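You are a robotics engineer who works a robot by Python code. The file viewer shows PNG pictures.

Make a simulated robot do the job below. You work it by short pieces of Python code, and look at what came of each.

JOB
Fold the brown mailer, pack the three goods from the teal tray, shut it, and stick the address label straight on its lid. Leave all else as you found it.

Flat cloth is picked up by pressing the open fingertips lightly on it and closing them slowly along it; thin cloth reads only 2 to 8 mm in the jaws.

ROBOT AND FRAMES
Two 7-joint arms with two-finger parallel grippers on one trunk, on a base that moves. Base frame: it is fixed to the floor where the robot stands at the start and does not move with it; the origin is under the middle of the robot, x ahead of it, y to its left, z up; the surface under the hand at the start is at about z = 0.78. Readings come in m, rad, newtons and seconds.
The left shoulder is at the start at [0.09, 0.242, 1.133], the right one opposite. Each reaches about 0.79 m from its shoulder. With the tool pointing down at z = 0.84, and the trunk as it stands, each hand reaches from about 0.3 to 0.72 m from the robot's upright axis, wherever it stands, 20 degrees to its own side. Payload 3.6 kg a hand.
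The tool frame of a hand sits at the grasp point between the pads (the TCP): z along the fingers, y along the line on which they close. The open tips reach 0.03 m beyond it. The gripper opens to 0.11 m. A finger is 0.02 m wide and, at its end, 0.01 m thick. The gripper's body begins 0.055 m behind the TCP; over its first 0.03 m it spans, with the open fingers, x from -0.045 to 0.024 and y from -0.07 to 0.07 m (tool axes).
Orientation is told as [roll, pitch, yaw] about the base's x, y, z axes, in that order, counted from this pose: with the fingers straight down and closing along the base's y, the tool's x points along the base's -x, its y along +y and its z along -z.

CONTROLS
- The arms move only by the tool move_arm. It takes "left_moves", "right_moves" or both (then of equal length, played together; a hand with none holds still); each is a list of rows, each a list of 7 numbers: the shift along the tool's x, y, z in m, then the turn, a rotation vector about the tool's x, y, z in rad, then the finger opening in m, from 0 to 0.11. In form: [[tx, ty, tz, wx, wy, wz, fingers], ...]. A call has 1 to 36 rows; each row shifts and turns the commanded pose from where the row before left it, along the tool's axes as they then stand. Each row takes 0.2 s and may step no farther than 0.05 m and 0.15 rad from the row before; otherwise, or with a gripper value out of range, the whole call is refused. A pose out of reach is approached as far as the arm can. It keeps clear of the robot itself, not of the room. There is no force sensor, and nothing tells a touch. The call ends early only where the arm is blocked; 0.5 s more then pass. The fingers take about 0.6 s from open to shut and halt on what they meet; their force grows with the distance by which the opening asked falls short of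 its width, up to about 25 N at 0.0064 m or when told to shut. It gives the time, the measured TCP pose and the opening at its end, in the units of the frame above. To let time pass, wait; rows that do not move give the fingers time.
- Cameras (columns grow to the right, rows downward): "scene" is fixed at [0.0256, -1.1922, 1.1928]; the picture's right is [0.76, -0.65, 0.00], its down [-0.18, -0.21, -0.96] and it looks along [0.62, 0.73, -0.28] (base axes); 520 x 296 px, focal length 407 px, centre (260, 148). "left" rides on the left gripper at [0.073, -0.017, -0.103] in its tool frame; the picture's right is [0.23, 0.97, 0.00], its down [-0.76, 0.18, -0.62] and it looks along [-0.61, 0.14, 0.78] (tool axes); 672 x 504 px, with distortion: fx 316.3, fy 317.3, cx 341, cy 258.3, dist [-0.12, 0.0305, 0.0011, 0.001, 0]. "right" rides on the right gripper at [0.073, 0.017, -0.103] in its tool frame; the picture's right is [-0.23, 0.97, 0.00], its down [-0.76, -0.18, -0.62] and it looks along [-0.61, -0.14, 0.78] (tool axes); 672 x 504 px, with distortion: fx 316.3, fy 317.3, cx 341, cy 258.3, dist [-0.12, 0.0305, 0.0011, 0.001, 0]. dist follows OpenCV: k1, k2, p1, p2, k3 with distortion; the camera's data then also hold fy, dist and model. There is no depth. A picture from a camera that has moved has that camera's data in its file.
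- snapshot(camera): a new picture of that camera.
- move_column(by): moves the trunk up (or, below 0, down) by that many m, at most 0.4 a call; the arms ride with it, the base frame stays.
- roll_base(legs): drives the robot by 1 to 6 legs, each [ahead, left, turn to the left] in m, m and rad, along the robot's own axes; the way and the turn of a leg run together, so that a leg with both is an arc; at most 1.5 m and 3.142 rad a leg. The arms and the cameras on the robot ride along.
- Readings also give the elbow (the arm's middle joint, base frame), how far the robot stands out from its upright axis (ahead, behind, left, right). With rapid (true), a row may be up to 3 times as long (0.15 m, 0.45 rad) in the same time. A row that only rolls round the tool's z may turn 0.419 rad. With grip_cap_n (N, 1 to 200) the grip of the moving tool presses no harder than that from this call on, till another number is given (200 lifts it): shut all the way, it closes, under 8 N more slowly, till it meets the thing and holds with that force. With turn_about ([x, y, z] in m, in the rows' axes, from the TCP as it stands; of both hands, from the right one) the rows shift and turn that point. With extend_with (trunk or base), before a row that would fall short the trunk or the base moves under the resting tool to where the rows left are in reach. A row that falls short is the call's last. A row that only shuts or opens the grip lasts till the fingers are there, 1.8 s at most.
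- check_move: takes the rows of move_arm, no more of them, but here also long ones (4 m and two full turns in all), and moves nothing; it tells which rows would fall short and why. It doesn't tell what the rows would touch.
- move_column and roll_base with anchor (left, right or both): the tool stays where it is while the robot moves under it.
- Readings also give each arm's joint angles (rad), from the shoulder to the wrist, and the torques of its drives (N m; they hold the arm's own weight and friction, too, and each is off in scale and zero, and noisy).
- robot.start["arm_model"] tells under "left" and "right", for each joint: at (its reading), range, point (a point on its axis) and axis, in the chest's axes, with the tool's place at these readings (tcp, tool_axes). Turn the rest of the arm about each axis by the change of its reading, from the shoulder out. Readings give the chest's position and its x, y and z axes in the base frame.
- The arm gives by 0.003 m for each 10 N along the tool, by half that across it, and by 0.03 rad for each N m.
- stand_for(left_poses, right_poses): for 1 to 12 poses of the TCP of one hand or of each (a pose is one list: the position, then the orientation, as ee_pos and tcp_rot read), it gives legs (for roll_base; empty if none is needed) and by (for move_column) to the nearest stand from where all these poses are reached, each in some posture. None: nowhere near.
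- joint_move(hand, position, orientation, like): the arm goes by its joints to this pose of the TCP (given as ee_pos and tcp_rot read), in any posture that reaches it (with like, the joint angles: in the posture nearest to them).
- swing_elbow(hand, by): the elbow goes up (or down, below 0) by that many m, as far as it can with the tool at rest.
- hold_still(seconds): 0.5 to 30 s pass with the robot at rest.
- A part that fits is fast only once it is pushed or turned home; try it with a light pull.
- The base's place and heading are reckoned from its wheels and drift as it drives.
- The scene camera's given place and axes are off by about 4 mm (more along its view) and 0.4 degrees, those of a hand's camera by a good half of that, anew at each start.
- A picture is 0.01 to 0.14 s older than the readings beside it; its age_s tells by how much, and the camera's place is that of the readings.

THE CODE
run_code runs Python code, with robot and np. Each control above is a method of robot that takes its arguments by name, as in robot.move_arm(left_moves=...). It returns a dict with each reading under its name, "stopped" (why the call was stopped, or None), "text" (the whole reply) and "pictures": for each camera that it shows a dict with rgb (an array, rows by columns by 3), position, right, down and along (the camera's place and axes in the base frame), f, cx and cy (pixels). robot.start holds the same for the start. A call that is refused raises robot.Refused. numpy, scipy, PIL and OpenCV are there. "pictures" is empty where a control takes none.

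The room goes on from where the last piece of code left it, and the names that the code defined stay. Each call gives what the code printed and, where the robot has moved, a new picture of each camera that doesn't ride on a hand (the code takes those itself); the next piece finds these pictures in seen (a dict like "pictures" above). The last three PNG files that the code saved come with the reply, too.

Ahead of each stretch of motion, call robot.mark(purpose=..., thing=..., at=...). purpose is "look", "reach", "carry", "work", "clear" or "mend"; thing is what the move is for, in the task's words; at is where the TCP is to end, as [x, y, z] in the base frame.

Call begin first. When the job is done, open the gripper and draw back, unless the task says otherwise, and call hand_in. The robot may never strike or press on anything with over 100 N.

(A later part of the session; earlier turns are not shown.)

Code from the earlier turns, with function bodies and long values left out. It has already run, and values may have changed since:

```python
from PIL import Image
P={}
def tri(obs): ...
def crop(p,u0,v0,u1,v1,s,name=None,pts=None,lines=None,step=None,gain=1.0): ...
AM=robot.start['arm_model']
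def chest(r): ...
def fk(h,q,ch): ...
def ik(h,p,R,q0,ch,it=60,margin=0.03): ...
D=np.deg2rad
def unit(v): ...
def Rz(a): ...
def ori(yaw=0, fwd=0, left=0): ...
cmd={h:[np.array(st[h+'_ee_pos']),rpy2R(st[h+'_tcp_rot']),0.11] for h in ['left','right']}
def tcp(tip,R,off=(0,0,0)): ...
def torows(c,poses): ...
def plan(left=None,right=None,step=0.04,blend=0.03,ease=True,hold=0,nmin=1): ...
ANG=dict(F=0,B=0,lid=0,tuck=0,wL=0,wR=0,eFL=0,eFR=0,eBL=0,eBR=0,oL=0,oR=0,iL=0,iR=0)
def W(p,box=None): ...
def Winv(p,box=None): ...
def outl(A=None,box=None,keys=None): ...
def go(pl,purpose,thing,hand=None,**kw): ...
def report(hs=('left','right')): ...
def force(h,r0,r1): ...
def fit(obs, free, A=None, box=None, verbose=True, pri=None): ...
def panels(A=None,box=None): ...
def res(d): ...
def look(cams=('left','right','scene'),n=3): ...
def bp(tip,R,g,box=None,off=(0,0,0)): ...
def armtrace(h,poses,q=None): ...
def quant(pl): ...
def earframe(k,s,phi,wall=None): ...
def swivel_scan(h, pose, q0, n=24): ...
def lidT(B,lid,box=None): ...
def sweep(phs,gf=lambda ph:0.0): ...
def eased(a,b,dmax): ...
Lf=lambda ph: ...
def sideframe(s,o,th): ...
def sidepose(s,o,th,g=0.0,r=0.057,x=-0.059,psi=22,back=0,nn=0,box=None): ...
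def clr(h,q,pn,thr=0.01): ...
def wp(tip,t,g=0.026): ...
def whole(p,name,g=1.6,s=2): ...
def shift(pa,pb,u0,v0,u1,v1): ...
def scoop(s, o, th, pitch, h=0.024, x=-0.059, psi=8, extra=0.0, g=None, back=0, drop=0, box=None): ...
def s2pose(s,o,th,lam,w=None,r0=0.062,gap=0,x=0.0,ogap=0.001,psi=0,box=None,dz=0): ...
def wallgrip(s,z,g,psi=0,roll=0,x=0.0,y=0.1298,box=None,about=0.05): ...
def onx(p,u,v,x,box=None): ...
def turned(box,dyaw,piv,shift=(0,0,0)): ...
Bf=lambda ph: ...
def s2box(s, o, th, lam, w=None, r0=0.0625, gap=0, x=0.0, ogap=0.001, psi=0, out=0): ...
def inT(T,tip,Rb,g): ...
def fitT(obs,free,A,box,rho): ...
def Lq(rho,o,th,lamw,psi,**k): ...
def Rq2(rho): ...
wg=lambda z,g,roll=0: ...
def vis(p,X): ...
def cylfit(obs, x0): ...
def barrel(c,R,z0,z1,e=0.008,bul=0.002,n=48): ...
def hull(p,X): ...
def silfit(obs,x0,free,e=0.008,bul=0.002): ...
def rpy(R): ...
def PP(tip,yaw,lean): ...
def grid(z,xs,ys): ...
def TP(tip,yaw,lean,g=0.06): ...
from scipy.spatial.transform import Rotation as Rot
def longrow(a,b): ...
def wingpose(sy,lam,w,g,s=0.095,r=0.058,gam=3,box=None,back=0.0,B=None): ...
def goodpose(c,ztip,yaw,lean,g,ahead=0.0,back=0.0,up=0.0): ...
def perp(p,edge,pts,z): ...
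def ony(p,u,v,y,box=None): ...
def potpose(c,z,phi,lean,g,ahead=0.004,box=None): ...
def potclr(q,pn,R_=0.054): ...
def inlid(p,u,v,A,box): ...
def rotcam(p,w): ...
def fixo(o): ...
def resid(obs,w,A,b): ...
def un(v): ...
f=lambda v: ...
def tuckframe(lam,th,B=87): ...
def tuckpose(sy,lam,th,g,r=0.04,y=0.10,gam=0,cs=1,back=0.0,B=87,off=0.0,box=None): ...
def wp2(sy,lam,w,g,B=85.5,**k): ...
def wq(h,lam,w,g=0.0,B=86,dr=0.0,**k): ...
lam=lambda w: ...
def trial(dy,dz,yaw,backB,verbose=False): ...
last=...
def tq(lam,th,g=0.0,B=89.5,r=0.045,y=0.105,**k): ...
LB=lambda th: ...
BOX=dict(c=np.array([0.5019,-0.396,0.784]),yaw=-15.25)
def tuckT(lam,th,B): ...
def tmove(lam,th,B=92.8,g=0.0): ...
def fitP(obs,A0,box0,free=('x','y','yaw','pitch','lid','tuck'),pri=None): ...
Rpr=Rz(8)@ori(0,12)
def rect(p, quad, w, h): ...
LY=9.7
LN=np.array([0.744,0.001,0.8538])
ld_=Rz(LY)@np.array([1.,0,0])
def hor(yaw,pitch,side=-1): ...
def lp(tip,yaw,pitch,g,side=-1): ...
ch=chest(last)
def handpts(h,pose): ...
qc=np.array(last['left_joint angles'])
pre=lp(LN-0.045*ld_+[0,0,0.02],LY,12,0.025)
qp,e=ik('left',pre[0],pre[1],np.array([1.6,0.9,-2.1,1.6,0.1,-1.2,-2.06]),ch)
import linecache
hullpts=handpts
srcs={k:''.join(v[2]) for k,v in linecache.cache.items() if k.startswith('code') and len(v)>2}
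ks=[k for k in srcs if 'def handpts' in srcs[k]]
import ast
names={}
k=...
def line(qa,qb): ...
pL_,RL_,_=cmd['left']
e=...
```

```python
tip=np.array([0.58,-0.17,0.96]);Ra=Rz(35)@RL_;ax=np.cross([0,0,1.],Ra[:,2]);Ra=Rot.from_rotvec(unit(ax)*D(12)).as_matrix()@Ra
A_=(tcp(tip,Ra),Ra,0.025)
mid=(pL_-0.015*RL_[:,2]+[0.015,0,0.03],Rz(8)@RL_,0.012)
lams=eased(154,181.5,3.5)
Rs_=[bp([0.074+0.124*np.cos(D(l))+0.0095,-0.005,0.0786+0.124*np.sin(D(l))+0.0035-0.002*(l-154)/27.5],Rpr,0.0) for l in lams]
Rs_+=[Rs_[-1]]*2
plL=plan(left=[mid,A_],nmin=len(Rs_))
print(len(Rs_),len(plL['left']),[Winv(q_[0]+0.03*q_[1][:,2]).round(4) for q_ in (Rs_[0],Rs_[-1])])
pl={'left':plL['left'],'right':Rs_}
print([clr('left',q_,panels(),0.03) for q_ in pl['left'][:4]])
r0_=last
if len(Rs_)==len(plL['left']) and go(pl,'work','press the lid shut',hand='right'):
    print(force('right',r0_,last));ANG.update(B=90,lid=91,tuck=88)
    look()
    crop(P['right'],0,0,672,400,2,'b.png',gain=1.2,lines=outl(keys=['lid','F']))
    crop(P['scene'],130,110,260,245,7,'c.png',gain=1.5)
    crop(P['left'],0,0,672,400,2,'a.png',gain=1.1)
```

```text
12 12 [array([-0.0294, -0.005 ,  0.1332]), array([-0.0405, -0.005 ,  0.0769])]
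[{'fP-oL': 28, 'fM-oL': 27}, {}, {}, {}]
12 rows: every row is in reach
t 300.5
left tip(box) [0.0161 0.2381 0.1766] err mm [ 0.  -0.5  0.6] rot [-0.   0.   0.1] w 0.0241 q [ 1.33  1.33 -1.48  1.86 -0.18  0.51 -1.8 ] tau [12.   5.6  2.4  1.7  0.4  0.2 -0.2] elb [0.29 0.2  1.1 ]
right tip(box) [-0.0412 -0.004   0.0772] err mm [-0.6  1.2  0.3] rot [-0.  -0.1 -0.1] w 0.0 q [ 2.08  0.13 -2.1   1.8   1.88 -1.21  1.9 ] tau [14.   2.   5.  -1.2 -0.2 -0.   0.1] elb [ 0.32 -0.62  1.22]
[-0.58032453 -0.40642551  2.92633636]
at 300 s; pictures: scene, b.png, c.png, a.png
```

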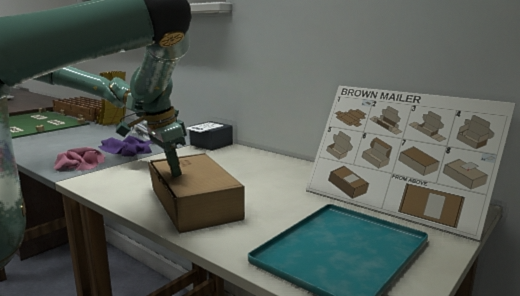

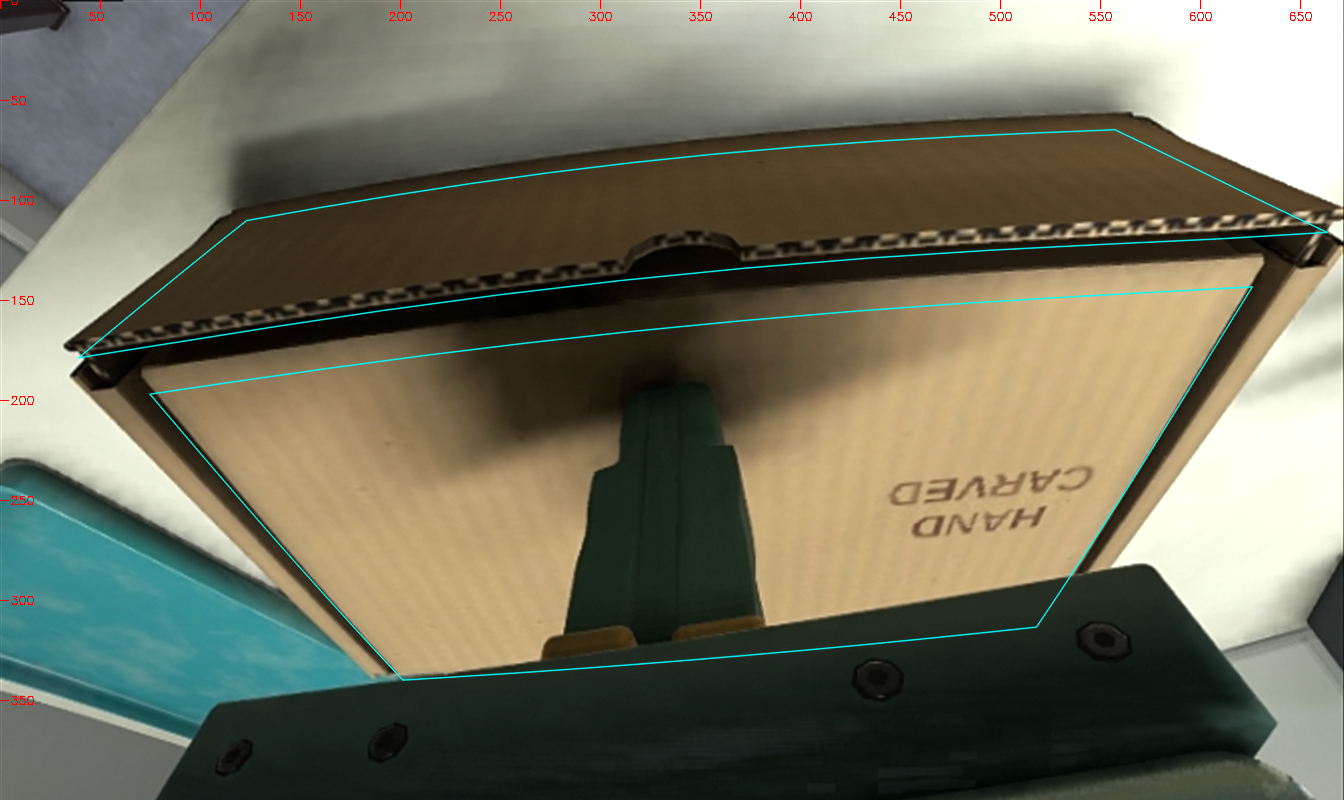

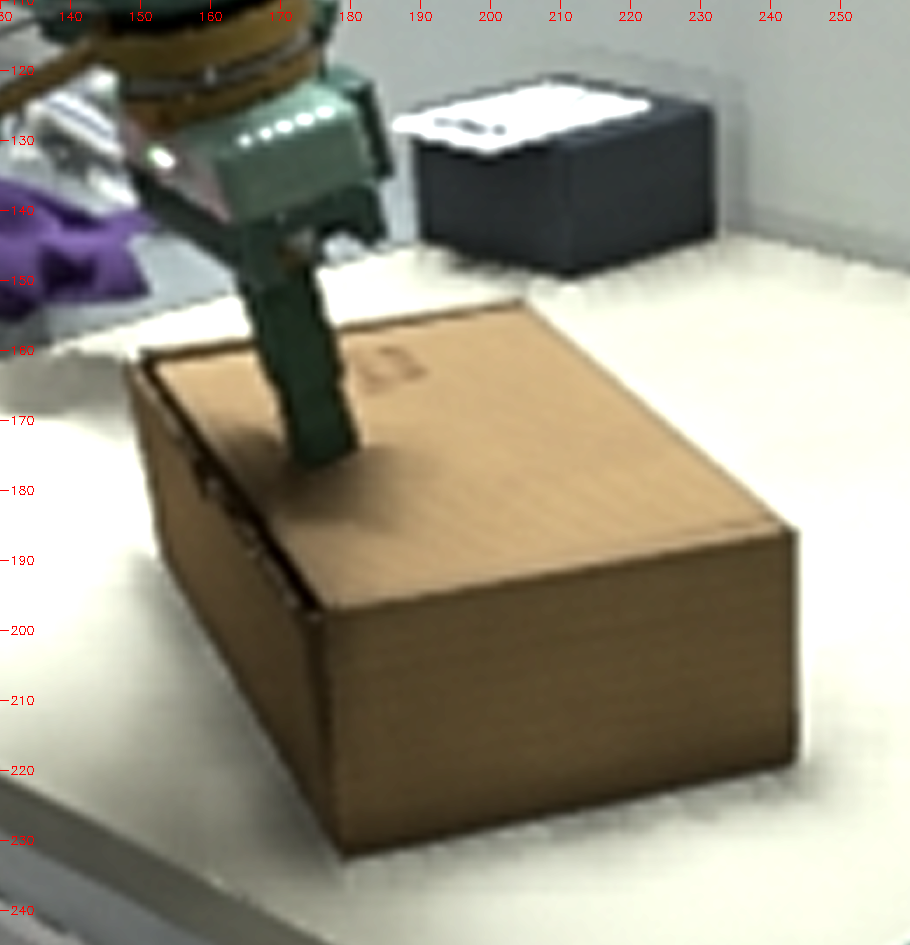

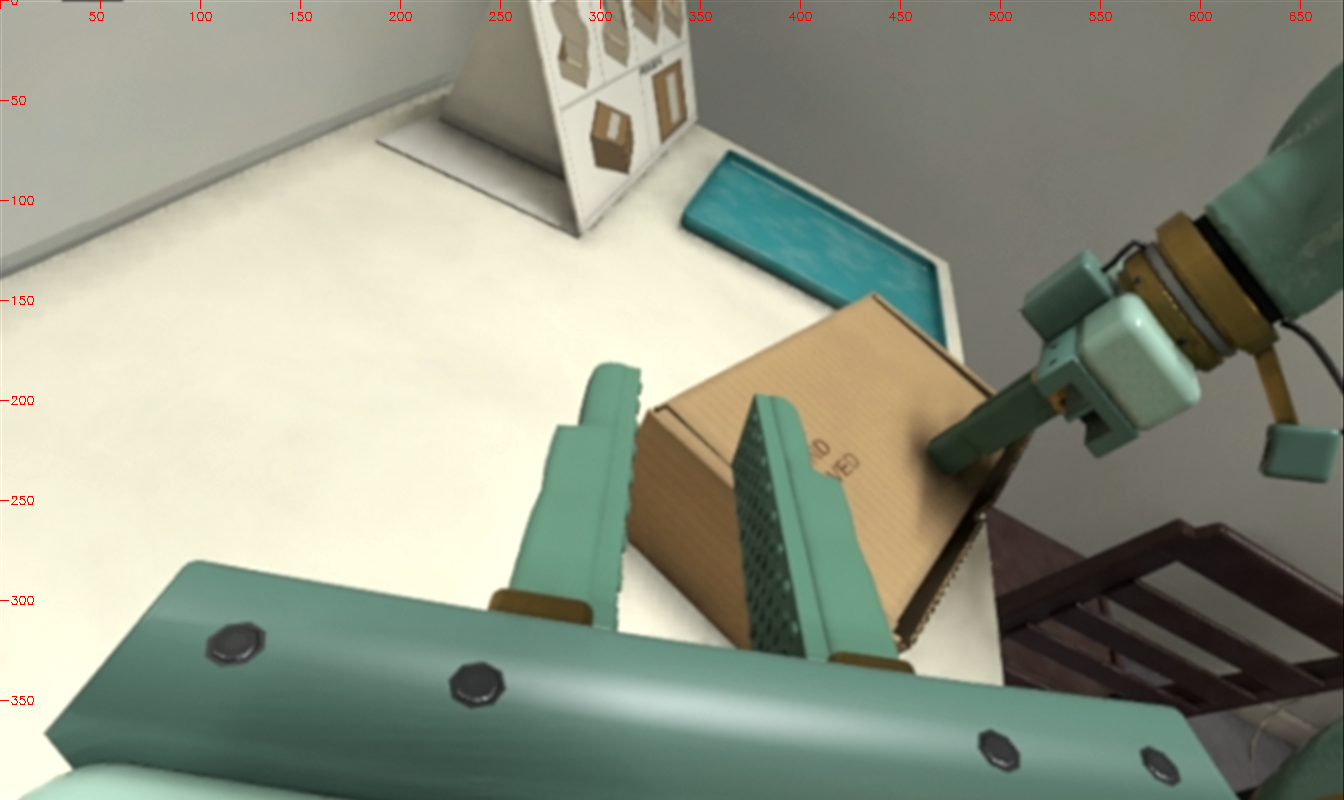

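```python
ch=chest(last);qc=np.array(last['left_joint angles'])
pre=lp(LN-0.04*ld_+[0,0,0.018],LY,11,0.025);qp,e=ik('left',pre[0],pre[1],np.array([1.55,1.05,-2.0,1.8,0.1,-1.35,-2.14]),ch);print(qp.round(2),e)
line(qc,qp)
robot.mark(purpose='reach',thing='address label',at=[float(x) for x in pre[0]])
last=robot.joint_move(hand='left',position=[float(x) for x in pre[0]],orientation=[float(x) for x in rpy(pre[1])],like=[float(x) for x in qp])
print(last['stopped'],last['time_s']);cmd['left']=[pre[0],pre[1],0.025];report()
look()
lt_=Rz(LY)@np.array([0,1.,0]);LO=[LN+a*ld_+b*lt_ for a,b in ((0,-0.038),(0,0.038),(0.114,0.038),(0.114,-0.038),(0,-0.038))]
crop(P['left'],100,0,572,400,2.6,'a.png',gain=1.0,lines=[LO])
crop(P['scene'],100,70,260,200,7,'c.png',gain=1.3)
```

```text
[ 1.53  1.05 -2.02  1.79  0.08 -1.41 -2.17] 2.9205510909650135e-06
0.0 [ 0.58  -0.171  0.962] lowest 0.934 wr [0.5  0.03 1.01] 
0.12 [ 0.61  -0.162  0.93 ] lowest 0.914 wr [0.5  0.02 0.99] 
0.25 [ 0.637 -0.148  0.901] lowest 0.888 wr [0.5  0.01 0.98] ('body-tabletop', 98)
0.38 [ 0.659 -0.128  0.878] lowest 0.861 wr [ 0.5  -0.    0.97] ('body-tabletop', 71)
0.5 [ 0.677 -0.104  0.861] lowest 0.84 wr [ 0.5  -0.01  0.96] ('body-tabletop', 50)
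0.62 [ 0.69  -0.077  0.851] lowest 0.828 wr [ 0.5  -0.02  0.94] ('body-tabletop', 36)
0.75 [ 0.699 -0.051  0.85 ] lowest 0.82 wr [ 0.5  -0.03  0.93] ('body-tabletop', 31)
0.88 [ 0.704 -0.026  0.857] lowest 0.819 wr [ 0.49 -0.04  0.92] ('body-tabletop', 34)
1.0 [ 0.705 -0.006  0.872] lowest 0.826 wr [ 0.49 -0.04  0.91] ('body-tabletop', 46)
None 303.0
left tip(box) [0.0933 0.4309 0.0883] err mm [0.7 0.9 0.7] rot [-0.   0.3 -0. ] w 0.0241 q [ 1.54  1.07 -2.02  1.8   0.08 -1.4  -2.18] tau [14.7  1.4  1.7  0.9 -0.6 -0.6 -0.1] elb [0.36 0.15 1.08]
right tip(box) [-0.041  -0.004   0.0772] err mm [-0.4  1.2  0.3] rot [-0.1 -0.2 -0.1] w 0.0 q [ 2.08  0.13 -2.1   1.81  1.88 -1.21  1.9 ] tau [14.   2.3  5.  -0.9 -0.1 -0.   0.1] elb [ 0.32 -0.62  1.22]
at 303 s; pictures: scene, a.png, c.png
```

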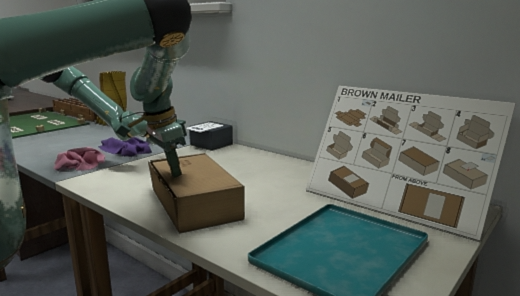

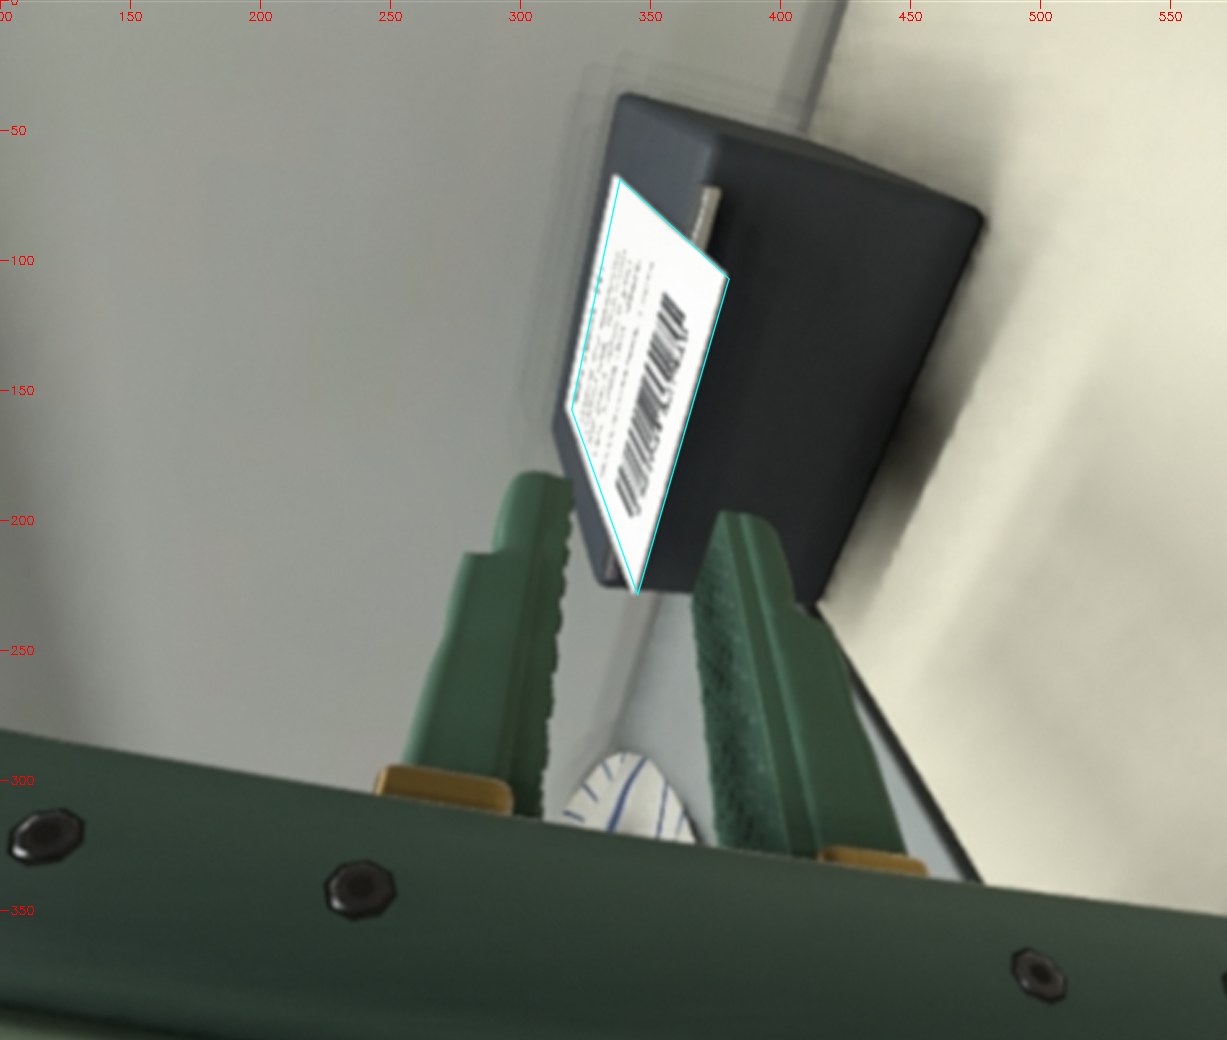

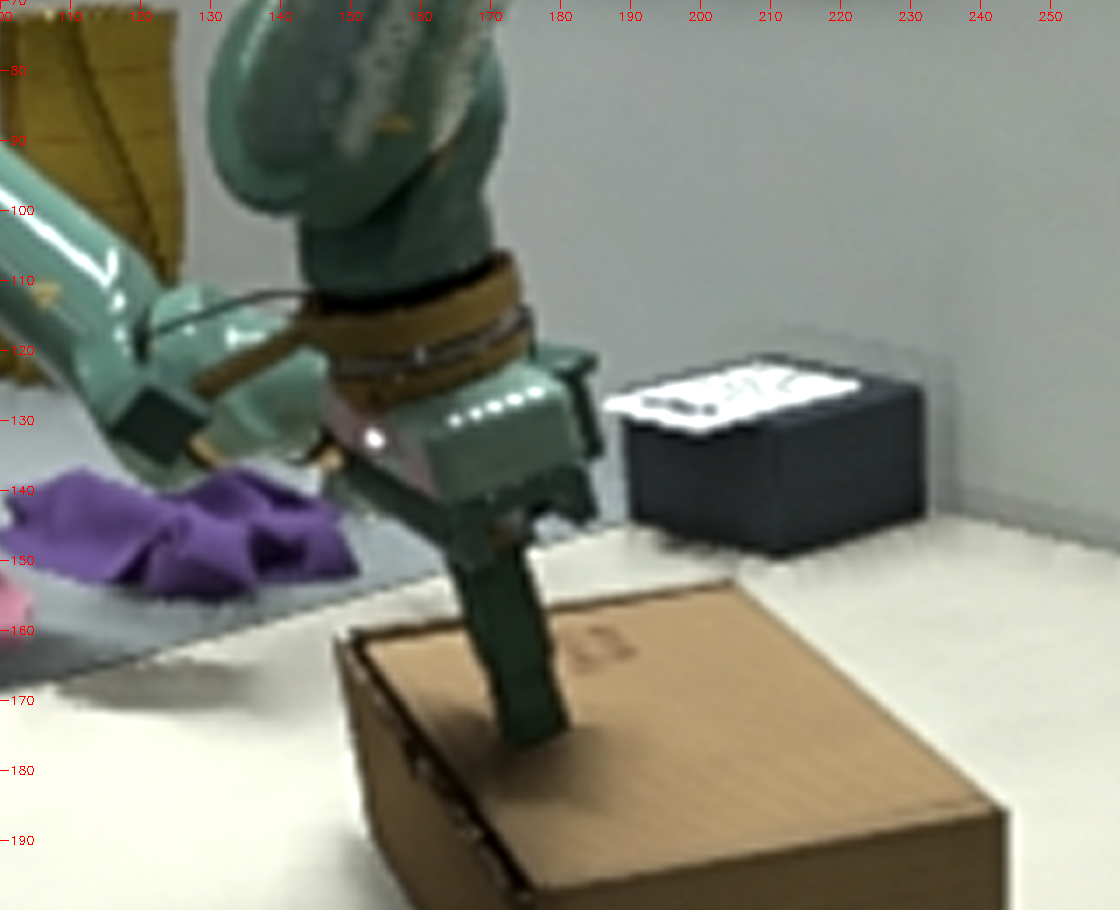

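```python
import inspect
look()
crop(P['left'],0,0,672,504,1.6,'L.png',lines=[LO])
crop(P['right'],0,0,672,504,1.6,'R.png',lines=outl(keys=['lid']))
crop(P['scene'],0,0,520,296,2.4,'S.png')
report()
```

```text
left tip(box) [0.0933 0.4309 0.0883] err mm [0.7 0.9 0.7] rot [-0.   0.3 -0. ] w 0.0241 q [ 1.54  1.07 -2.02  1.8   0.08 -1.4  -2.18] tau [14.7  1.4  1.7  0.9 -0.6 -0.6 -0.1] elb [0.36 0.15 1.08]
right tip(box) [-0.041  -0.004   0.0772] err mm [-0.4  1.2  0.3] rot [-0.1 -0.2 -0.1] w 0.0 q [ 2.08  0.13 -2.1   1.81  1.88 -1.21  1.9 ] tau [14.   2.3  5.  -0.9 -0.1 -0.   0.1] elb [ 0.32 -0.62  1.22]
at 303 s; pictures: L.png, R.png, S.png
```

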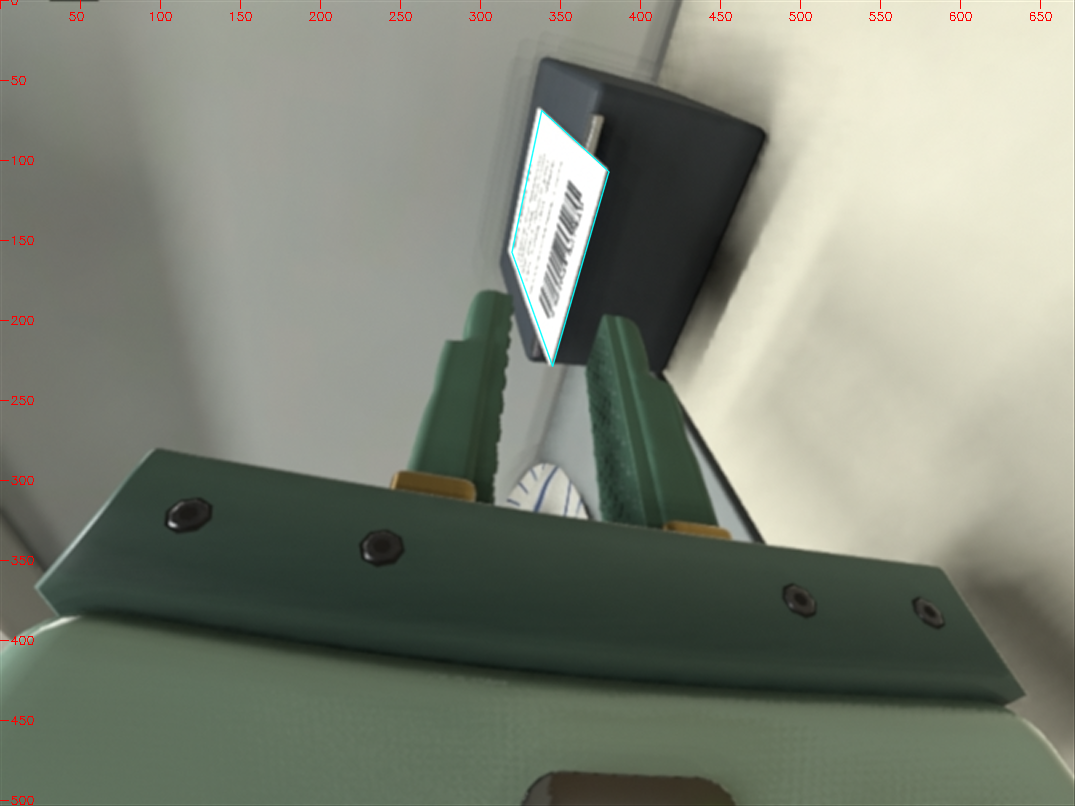

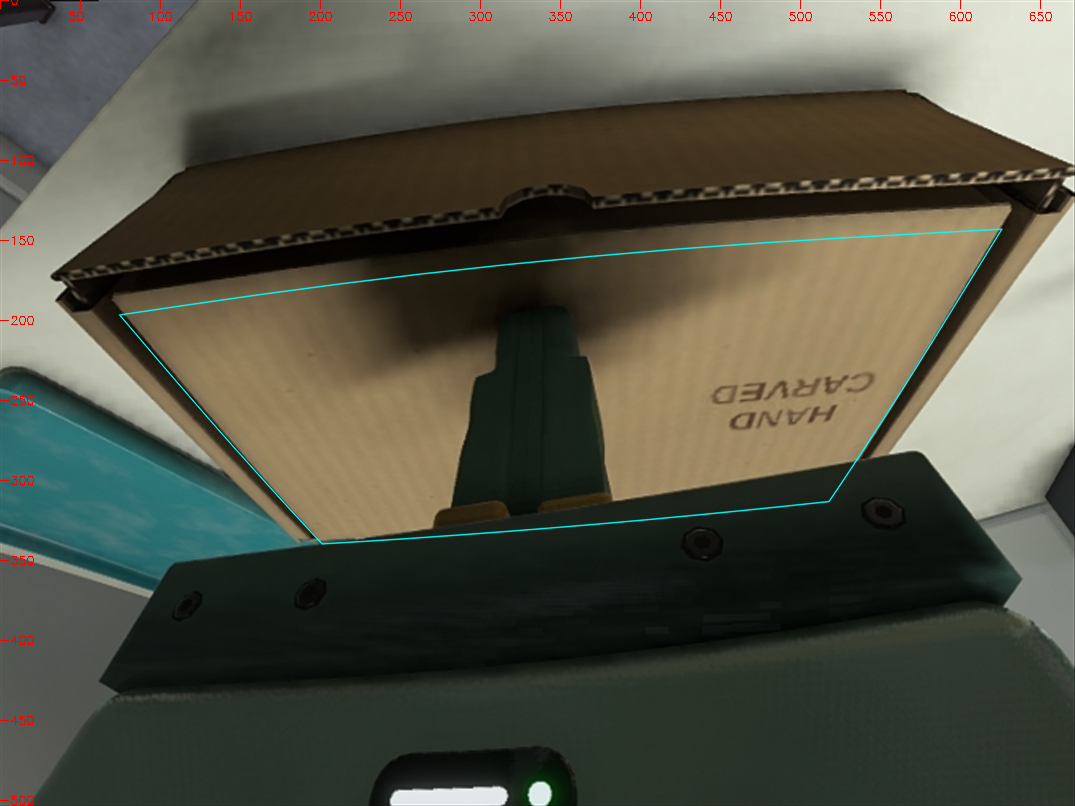

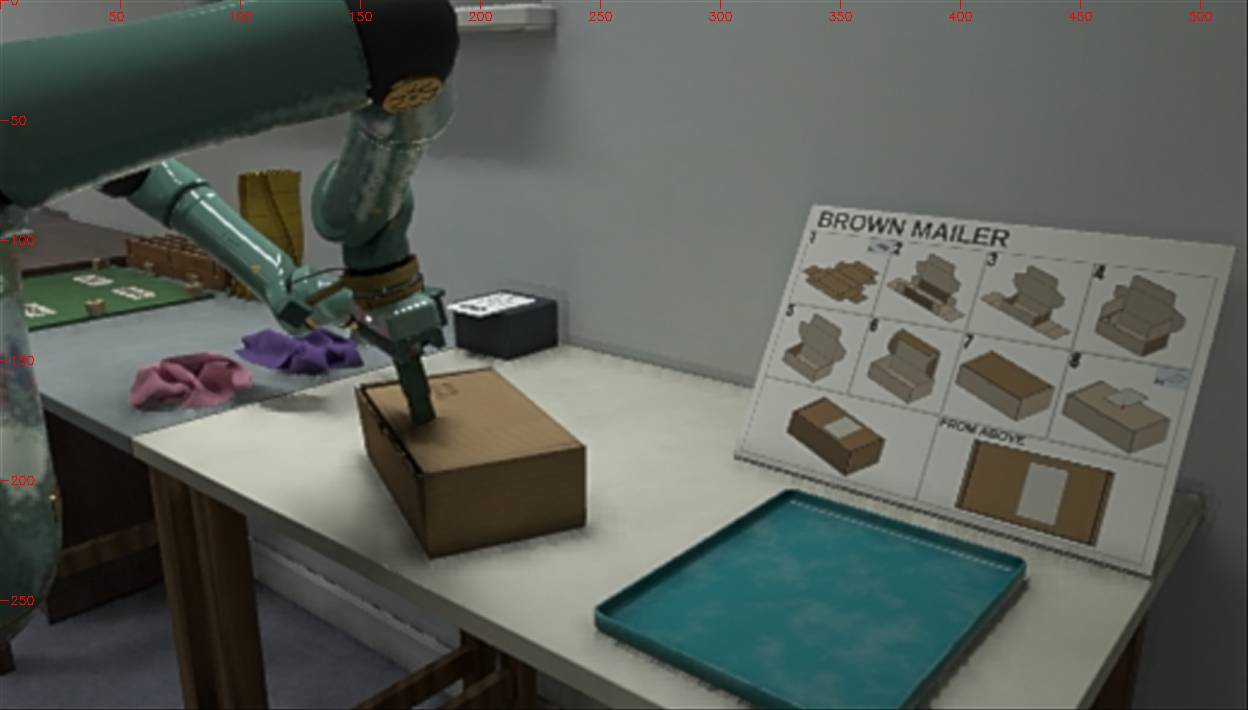

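```python
crop(P['scene'],135,140,255,240,9,'S.png',gain=1.6)
a=crop(P['right'],20,130,140,220,6,gain=1.8); b=crop(P['right'],552,80,672,170,6,gain=1.8)
c=crop(P['right'],70,80,190,170,6,gain=1.8); d=crop(P['right'],510,30,630,120,6,gain=1.8)
Image.fromarray(np.vstack([np.hstack([a,b]),np.hstack([c,d])])).save('R.png')
for k,v in panels().items(): print(k,np.round([Winv(x) for x in v],4).tolist())
```

```text
base [[-0.075, -0.1355, 0.0], [0.075, -0.1355, 0.0], [0.075, 0.1355, 0.0], [-0.075, 0.1355, 0.0]]
F [[-0.075, -0.1316, 0.0], [-0.0824, -0.1316, 0.0793], [-0.0824, 0.1316, 0.0793], [-0.075, 0.1316, 0.0]]
eFL [[-0.0752, 0.1316, 0.002], [-0.0095, 0.1316, 0.0081], [-0.0051, 0.1316, 0.0135], [-0.0104, 0.1316, 0.0703], [-0.0364, 0.1316, 0.0814], [-0.0822, 0.1316, 0.0772]]
eFR [[-0.0752, -0.1316, 0.002], [-0.0095, -0.1316, 0.0081], [-0.0051, -0.1316, 0.0135], [-0.0104, -0.1316, 0.0703], [-0.0364, -0.1316, 0.0814], [-0.0822, -0.1316, 0.0772]]
B [[0.075, -0.1316, 0.0], [0.075, -0.1316, 0.08], [0.075, 0.1316, 0.08], [0.075, 0.1316, 0.0]]
eBL [[0.075, 0.1316, 0.002], [0.009, 0.1316, 0.002], [0.0042, 0.1316, 0.007], [0.0042, 0.1316, 0.064], [0.029, 0.1316, 0.0775], [0.075, 0.1316, 0.0775]]
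eBR [[0.075, -0.1316, 0.002], [0.009, -0.1316, 0.002], [0.0042, -0.1316, 0.007], [0.0042, -0.1316, 0.064], [0.029, -0.1316, 0.0775], [0.075, -0.1316, 0.0775]]
lid [[0.075, -0.1247, 0.08], [-0.0695, -0.1247, 0.0775], [-0.0695, 0.1247, 0.0775], [0.075, 0.1247, 0.08]]
wL [[0.073, 0.1247, 0.08], [0.0693, 0.1254, 0.0599], [0.0567, 0.1261, 0.0397], [0.04, 0.1267, 0.0234], [0.0187, 0.1271, 0.01], [-0.0338, 0.1271, 0.0091], [-0.063, 0.1247, 0.0776]]
wR [[0.073, -0.1247, 0.08], [0.0693, -0.1254, 0.0599], [0.0567, -0.1261, 0.0397], [0.04, -0.1267, 0.0234], [0.0187, -0.1271, 0.01], [-0.0338, -0.1271, 0.0091], [-0.063, -0.1247, 0.0776]]
tuck [[-0.0695, -0.1196, 0.0775], [-0.0704, -0.1196, 0.0239], [-0.0707, -0.1136, 0.0099], [-0.0708, -0.0996, 0.0039], [-0.0708, 0.0996, 0.0039], [-0.0707, 0.1136, 0.0099], [-0.0704, 0.1196, 0.0239], [-0.0695, 0.1196, 0.0775]]
oL [[-0.075, 0.1355, 0.0], [-0.075, 0.1355, 0.0805], [0.075, 0.1355, 0.0805], [0.075, 0.1355, 0.0]]
iL [[-0.0699, 0.129, 0.0805], [-0.0699, 0.129, 0.0009], [0.0699, 0.129, 0.0009], [0.0699, 0.129, 0.0805]]
oR [[-0.075, -0.1355, 0.0], [-0.075, -0.1355, 0.0805], [0.075, -0.1355, 0.0805], [0.075, -0.1355, 0.0]]
iR [[-0.0699, -0.129, 0.0805], [-0.0699, -0.129, 0.0009], [0.0699, -0.129, 0.0009], [0.0699, -0.129, 0.0805]]
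at 303 s; pictures: S.png, R.png
```

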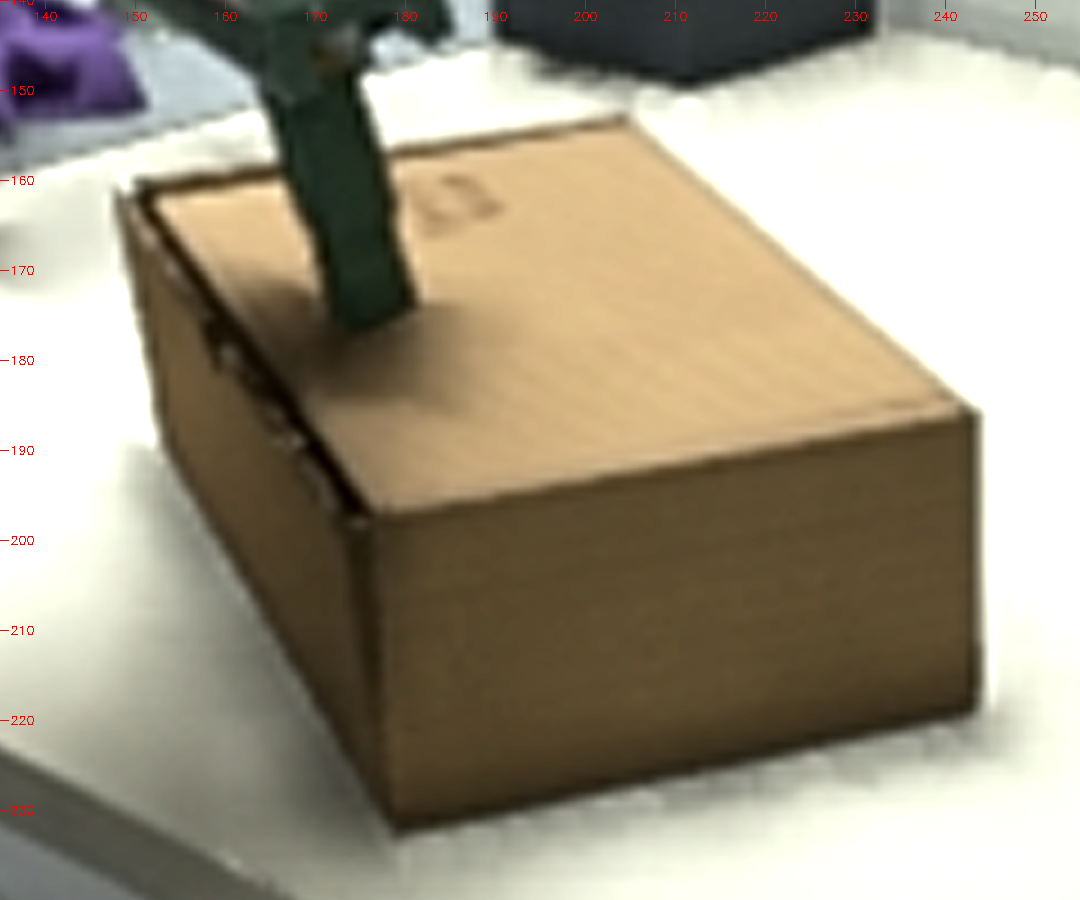

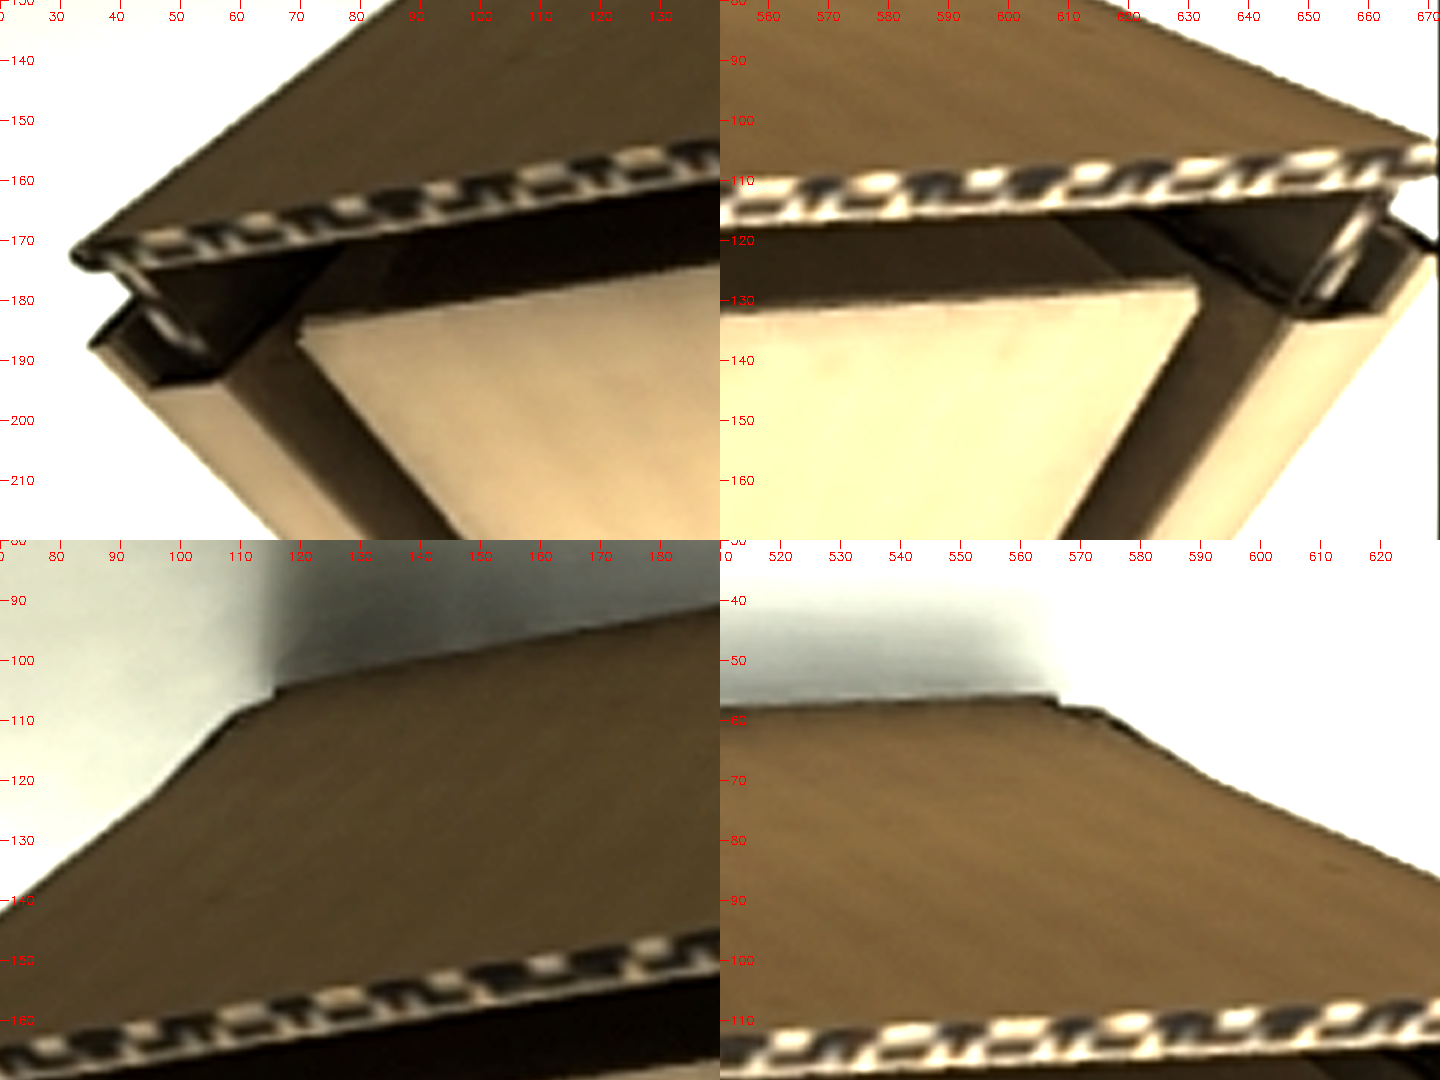

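```python
ps,pr=P['scene'],P['right']
oS=[(ps,(-0.075,-0.137,-0.002),179.3,232.8),(ps,(0.076,-0.137,-0.002),243.8,218.8),(ps,(0.076,-0.137,0.081),243.8,185.5),(ps,(-0.075,-0.137,0.081),176.5,197.3),(ps,(0.076,0.137,0.081),204.8,152.5),(ps,(-0.075,0.137,0.081),150,160.3)]
oR=[(pr,(-0.075,-0.1368,0.080),34.8,187.5),(pr,(-0.075,0.1368,0.080),671,122),(pr,(-0.071,-0.1247,0.0775),70.3,184),(pr,(-0.071,0.1247,0.0775),631.5,127.7),(pr,(-0.0765,-0.128,-0.002),116,105),(pr,(-0.0765,0.128,-0.002),566,56)]
fit(oS,['x','y','yaw']);fit(oS,['x','y','z','yaw'])
fit(oR,['x','y','yaw']);fit(oR,['x','y','z','yaw']);fit(oR[:4],['x','y','z','yaw'])
a,b=fit(oS+oR,['x','y','z','yaw'])
for (s,r) in [((176.5,197.3),(34.8,187.5)),((150,160.3),(671,122)),((152.3,162.3),(631.5,127.7))]:
    X,e=tri([(ps,*s),(pr,*r)]);print(Winv(X).round(4),e)
```

```text
c [ 0.5003 -0.3937  0.784 ] yaw -15.07 {} res [[-0.5, 0.3], [0.4, 0.6], [0.1, -0.2], [0.2, -0.4], [-0.2, -0.2], [-0.1, -0.9]]
c [ 0.5042 -0.3875  0.7806] yaw -15.03 {} res [[-0.2, 0.1], [0.0, 0.5], [-0.2, 0.0], [0.5, -0.3], [-0.3, 0.2], [0.2, -0.5]]
c [ 0.4981 -0.3944  0.784 ] yaw -15.08 {} res [[-0.1, -0.0], [1.6, 0.3], [-3.1, 3.5], [3.3, 2.6], [9.3, -6.0], [-11.9, -3.5]]
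c [ 0.498  -0.3944  0.7842] yaw -15.08 {} res [[-0.3, 0.2], [2.0, 0.5], [-3.3, 3.7], [3.5, 2.8], [9.2, -5.8], [-11.7, -3.4]]
c [ 0.4981 -0.3945  0.7827] yaw -15.08 {} res [[1.5, -1.8], [-0.9, -1.1], [-1.7, 1.8], [1.1, 1.1]]
c [ 0.4981 -0.3944  0.7842] yaw -15.07 {} res [[-1.2, 0.7], [-0.2, 0.9], [-0.4, 0.1], [-0.5, -0.1], [-0.7, -0.0], [-0.8, -0.7], [-0.2, 0.4], [1.9, 0.5], [-3.3, 3.9], [3.5, 2.8], [9.2, -5.7], [-11.8, -3.3]]
[-0.0781 -0.1364  0.0804] [array([-0.3,  0.2]), array([0.7, 1.6])]
[-0.0778  0.1391  0.0781] [array([-0.2,  0.1]), array([-0.4,  1.7])]
[-0.0751  0.1244  0.0764] [array([-0.3,  0.2]), array([-0.3,  2.2])]
at 303 s; pictures: none, as the robot has not moved
```

```python
BOX['c']=np.array([0.4983,-0.3944,0.784]);BOX['yaw']=-15.08
Z=np.array([0,0,1.])
pick=lp(LN+0.019*ld_+0.0005*Z,LY,8,0.022)
up=lp(LN+0.019*ld_+0.05*Z,LY,8,0.0)
mid=lp(np.array([0.6,-0.17,0.93]),-8,12,0)
for pit in (10,15,20,25):
    hov=lp(W([-0.038,-0.02,0.13]),BOX['yaw'],pit,0)
    low=lp(W([-0.038,-0.02,0.091]),BOX['yaw'],pit,0)
    out=lp(W([-0.075,-0.02,0.091+0.037*np.tan(D(pit))]),BOX['yaw'],pit,0.01)
    ps_=[pick,up,mid,hov,low,out]
    r=robot.check_move(left_moves=torows(cmd['left'],ps_));print(pit,r['text'])
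    armtrace('left',ps_)
print(np.round(AM['left']['range'],2))
Rv=ori(0,0)
hR=bp((0.02,-0.02,0.20),Rv,0.0)
ps_=[hR,bp((0.04,-0.02,0.079),Rv,0.0),bp((-0.045,-0.02,0.076),Rv,0.0)]
print(robot.check_move(right_moves=torows(cmd['right'],ps_))['text']);armtrace('right',ps_)
crop(P['scene'],385,140,505,240,9,'S.png',gain=1.4)
```

```text
10 left hand would fall short: row 6 (row 6: the arm would meet the robot's body; short by 0.019 m and 0.0 rad; the last pose is in reach with the trunk moved by 0.05 m; with extend_with the robot looks for a place from which the rows are in reach)
[ 1.5   0.92 -2.02  1.48 -0.03 -1.25 -2.1 ] 0.0001 elb [0.38 0.12 1.07] wr [ 0.55 -0.03  0.88]
[ 1.61  1.   -2.01  1.6   0.05 -1.24 -2.22] 0.0 elb [0.37 0.13 1.09] wr [ 0.55 -0.03  0.93]
[ 1.57  0.97 -1.97  2.28  0.22 -1.71 -2.3 ] 0.0 elb [0.38 0.13 1.08] wr [ 0.39 -0.14  0.98]
[ 1.17  0.18 -1.76  2.09  0.47 -2.46 -2.18] 0.0 elb [ 0.39 -0.1   0.95] wr [ 0.25 -0.35  0.95]
[ 1.16  0.17 -1.85  2.    0.41 -2.4  -2.12] 0.0 elb [ 0.39 -0.1   0.95] wr [ 0.25 -0.35  0.91]
[ 1.05  0.17 -1.83  2.09  0.39 -2.54 -2.12] 0.0 elb [ 0.37 -0.09  0.92] wr [ 0.21 -0.34  0.92]
15 left hand would fall short: row 6 (row 6: the arm would meet the robot's body; short by 0.024 m and 0.0 rad; the last pose is in reach with the trunk moved by 0.05 m; with extend_with the robot looks for a place from which the rows are in reach)
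[ 1.5   0.92 -2.02  1.48 -0.03 -1.25 -2.1 ] 0.0001 elb [0.38 0.12 1.07] wr [ 0.55 -0.03  0.88]
[ 1.61  1.   -2.01  1.6   0.05 -1.24 -2.22] 0.0 elb [0.37 0.13 1.09] wr [ 0.55 -0.03  0.93]
[ 1.57  0.97 -1.97  2.28  0.22 -1.71 -2.3 ] 0.0 elb [0.38 0.13 1.08] wr [ 0.39 -0.14  0.98]
[ 1.19  0.18 -1.71  2.12  0.6  -2.48 -2.18] 0.0 elb [ 0.39 -0.1   0.96] wr [ 0.25 -0.35  0.97]
[ 1.18  0.18 -1.82  2.04  0.52 -2.4  -2.13] 0.0 elb [ 0.39 -0.1   0.96] wr [ 0.25 -0.35  0.93]
[ 1.07  0.17 -1.78  2.13  0.53 -2.57 -2.12] 0.0 elb [ 0.37 -0.09  0.93] wr [ 0.22 -0.34  0.94]
20 left hand would fall short: row 6 (row 6: the arm would meet the robot's body; short by 0.025 m and 0.0 rad; the last pose is in reach with the trunk moved by 0.05 m; with extend_with the robot looks for a place from which the rows are in reach)
[ 1.5   0.92 -2.02  1.48 -0.03 -1.25 -2.1 ] 0.0001 elb [0.38 0.12 1.07] wr [ 0.55 -0.03  0.88]
[ 1.61  1.   -2.01  1.6   0.05 -1.24 -2.22] 0.0 elb [0.37 0.13 1.09] wr [ 0.55 -0.03  0.93]
[ 1.57  0.97 -1.97  2.28  0.22 -1.71 -2.3 ] 0.0 elb [0.38 0.13 1.08] wr [ 0.39 -0.14  0.98]
[ 1.2   0.18 -1.66  2.14  0.73 -2.5  -2.18] 0.0 elb [ 0.4  -0.1   0.96] wr [ 0.26 -0.35  0.99]
[ 1.21  0.18 -1.78  2.07  0.65 -2.4  -2.13] 0.0 elb [ 0.4  -0.1   0.96] wr [ 0.26 -0.35  0.95]
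[ 1.08  0.16 -1.72  2.17  0.67 -2.61 -2.11] 0.0 elb [ 0.37 -0.1   0.93] wr [ 0.22 -0.34  0.96]
25 left hand would fall short: row 6 (row 6: the arm would meet the robot's body; short by 0.023 m and 0.0 rad; the last pose is in reach with the trunk moved by 0.05 m; with extend_with the robot looks for a place from which the rows are in reach)
[ 1.5   0.92 -2.02  1.48 -0.03 -1.25 -2.1 ] 0.0001 elb [0.38 0.12 1.07] wr [ 0.55 -0.03  0.88]
[ 1.61  1.   -2.01  1.6   0.05 -1.24 -2.22] 0.0 elb [0.37 0.13 1.09] wr [ 0.55 -0.03  0.93]
[ 1.57  0.97 -1.97  2.28  0.22 -1.71 -2.3 ] 0.0 elb [0.38 0.13 1.08] wr [ 0.39 -0.14  0.98]
[ 1.23  0.17 -1.62  2.15  0.88 -2.52 -2.17] 0.0 elb [ 0.4  -0.1   0.97] wr [ 0.26 -0.35  1.01]
[ 1.24  0.18 -1.74  2.08  0.77 -2.4  -2.14] 0.0 elb [ 0.4  -0.1   0.97] wr [ 0.26 -0.35  0.97]
[ 1.09  0.16 -1.65  2.2   0.84 -2.66 -2.09] 0.0001 elb [ 0.38 -0.1   0.94] wr [ 0.23 -0.34  0.99]
[[-1.15  2.97]
 [-0.4   2.57]
 [-2.57  2.57]
 [ 0.03  2.51]
 [-2.86  2.86]
 [-2.86  2.86]
 [-3.    3.  ]]
every row is in reach
[ 2.21  0.14 -2.    1.38  2.56 -1.59  1.6 ] 0.0 elb [ 0.31 -0.62  1.26] wr [ 0.51 -0.42  1.2 ]
[ 1.97  0.1  -2.07  1.29  2.32 -1.4   1.52] 0.0 elb [ 0.33 -0.61  1.18] wr [ 0.53 -0.42  1.08]
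[ 2.07  0.15 -2.11  1.69  2.2  -1.25  1.77] 0.0 elb [ 0.32 -0.63  1.21] wr [ 0.45 -0.4   1.08]
at 303 s; pictures: scene, S.png
```

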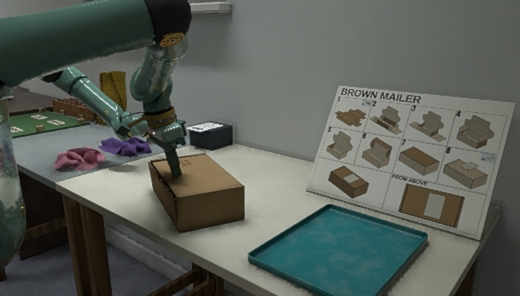

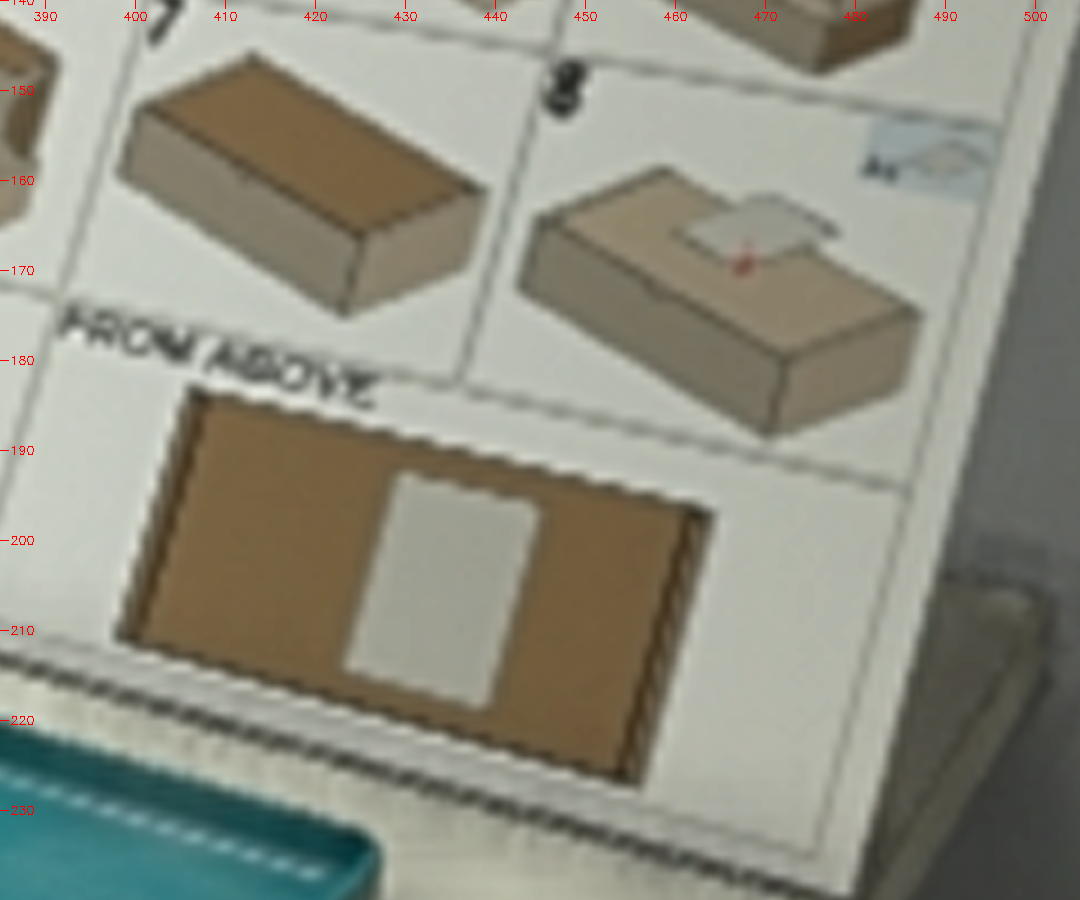

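```python
def P6(ps): return [[float(x) for x in np.r_[p,rpy(R)]] for p,R,g in ps]
pit=15
hov=lp(W([-0.038,-0.02,0.13]),BOX['yaw'],pit,0)
low=lp(W([-0.038,-0.02,0.091]),BOX['yaw'],pit,0)
for xb in (-0.065,-0.075,-0.085,-0.095):
    out=lp(W([xb,-0.02,0.096+(-0.038-xb)*np.tan(D(pit))]),BOX['yaw'],pit,0.01)
    r=robot.check_move(left_moves=torows(cmd['left'],[pick,up,mid,hov,low,out]));print(xb,r['text'])
    r=robot.stand_for(left_poses=P6([pick,hov,low,out]),right_poses=P6([hR,bp((0.04,-0.02,0.079),Rv,0.0)]));print('   ',r['text'])
print(chest(last))
print([k for k in last.keys()])
print({k:last[k] for k in last if 'stand' in k or 'chest' in k or 'column' in k or 'trunk' in k})
```

```text
-0.065 left hand would fall short: row 6 (row 6: the arm would meet the robot's body; short by 0.015 m and 0.0 rad; the last pose is in reach with the trunk moved by 0.05 m; with extend_with the robot looks for a place from which the rows are in reach)
    legs: [[0.0, 0.15, 0.0]]
by: -0.1
-0.075 left hand would fall short: row 6 (row 6: the arm would meet the robot's body; short by 0.025 m and 0.0 rad; the last pose is in reach with the trunk moved by 0.05 m; with extend_with the robot looks for a place from which the rows are in reach)
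    legs: [[-0.075, 0.075, 0.0], [0.0, 0.0, 0.262]]
by: -0.1
-0.085 left hand would fall short: row 6 (row 6: the arm would meet the robot's body; short by 0.036 m and 0.0 rad; the last pose is in reach with the trunk moved by 0.1 m; with extend_with the robot looks for a place from which the rows are in reach)
    legs: [[-0.075, 0.075, 0.0], [0.0, 0.0, 0.262]]
by: -0.1
-0.095 left hand would fall short: row 6 (row 6: the arm would meet the robot's body; short by 0.046 m and 0.0 rad; the last pose is in reach with the trunk moved by 0.1 m; with extend_with the robot looks for a place from which the rows are in reach)
    legs: [[-0.075, 0.075, 0.0], [0.0, 0.0, 0.262]]
by: -0.1
(array([ 0.0652, -0.2995,  1.1373]), array([[ 9.579e-01,  2.146e-01,  1.909e-01],
       [-2.105e-01,  9.767e-01, -4.180e-02],
       [-1.954e-01, -2.000e-04,  9.807e-01]]))
['stopped', 'text', 'time_s', 'left_ee_pos', 'left_tcp_rot', 'left_gripper_width', 'left_joint angles', 'left_joint torques', 'left_elbow', 'right_ee_pos', 'right_tcp_rot', 'right_gripper_width', 'right_joint angles', 'right_joint torques', 'right_elbow', 'trunk travel left (down, up)', 'robot x, y, heading', 'stands out', 'chest position', 'chest axes', 'pictures']
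{'trunk travel left (down, up)': [-0.251, 0.513], 'stands out': [0.64, 0.295, 0.576, 0.323], 'chest position': [0.0652, -0.2995, 1.1373], 'chest axes': [[0.9579, -0.2105, -0.1954], [0.2146, 0.9767, -0.0002], [0.1909, -0.0418, 0.9807]]}
at 303 s; pictures: scene
```

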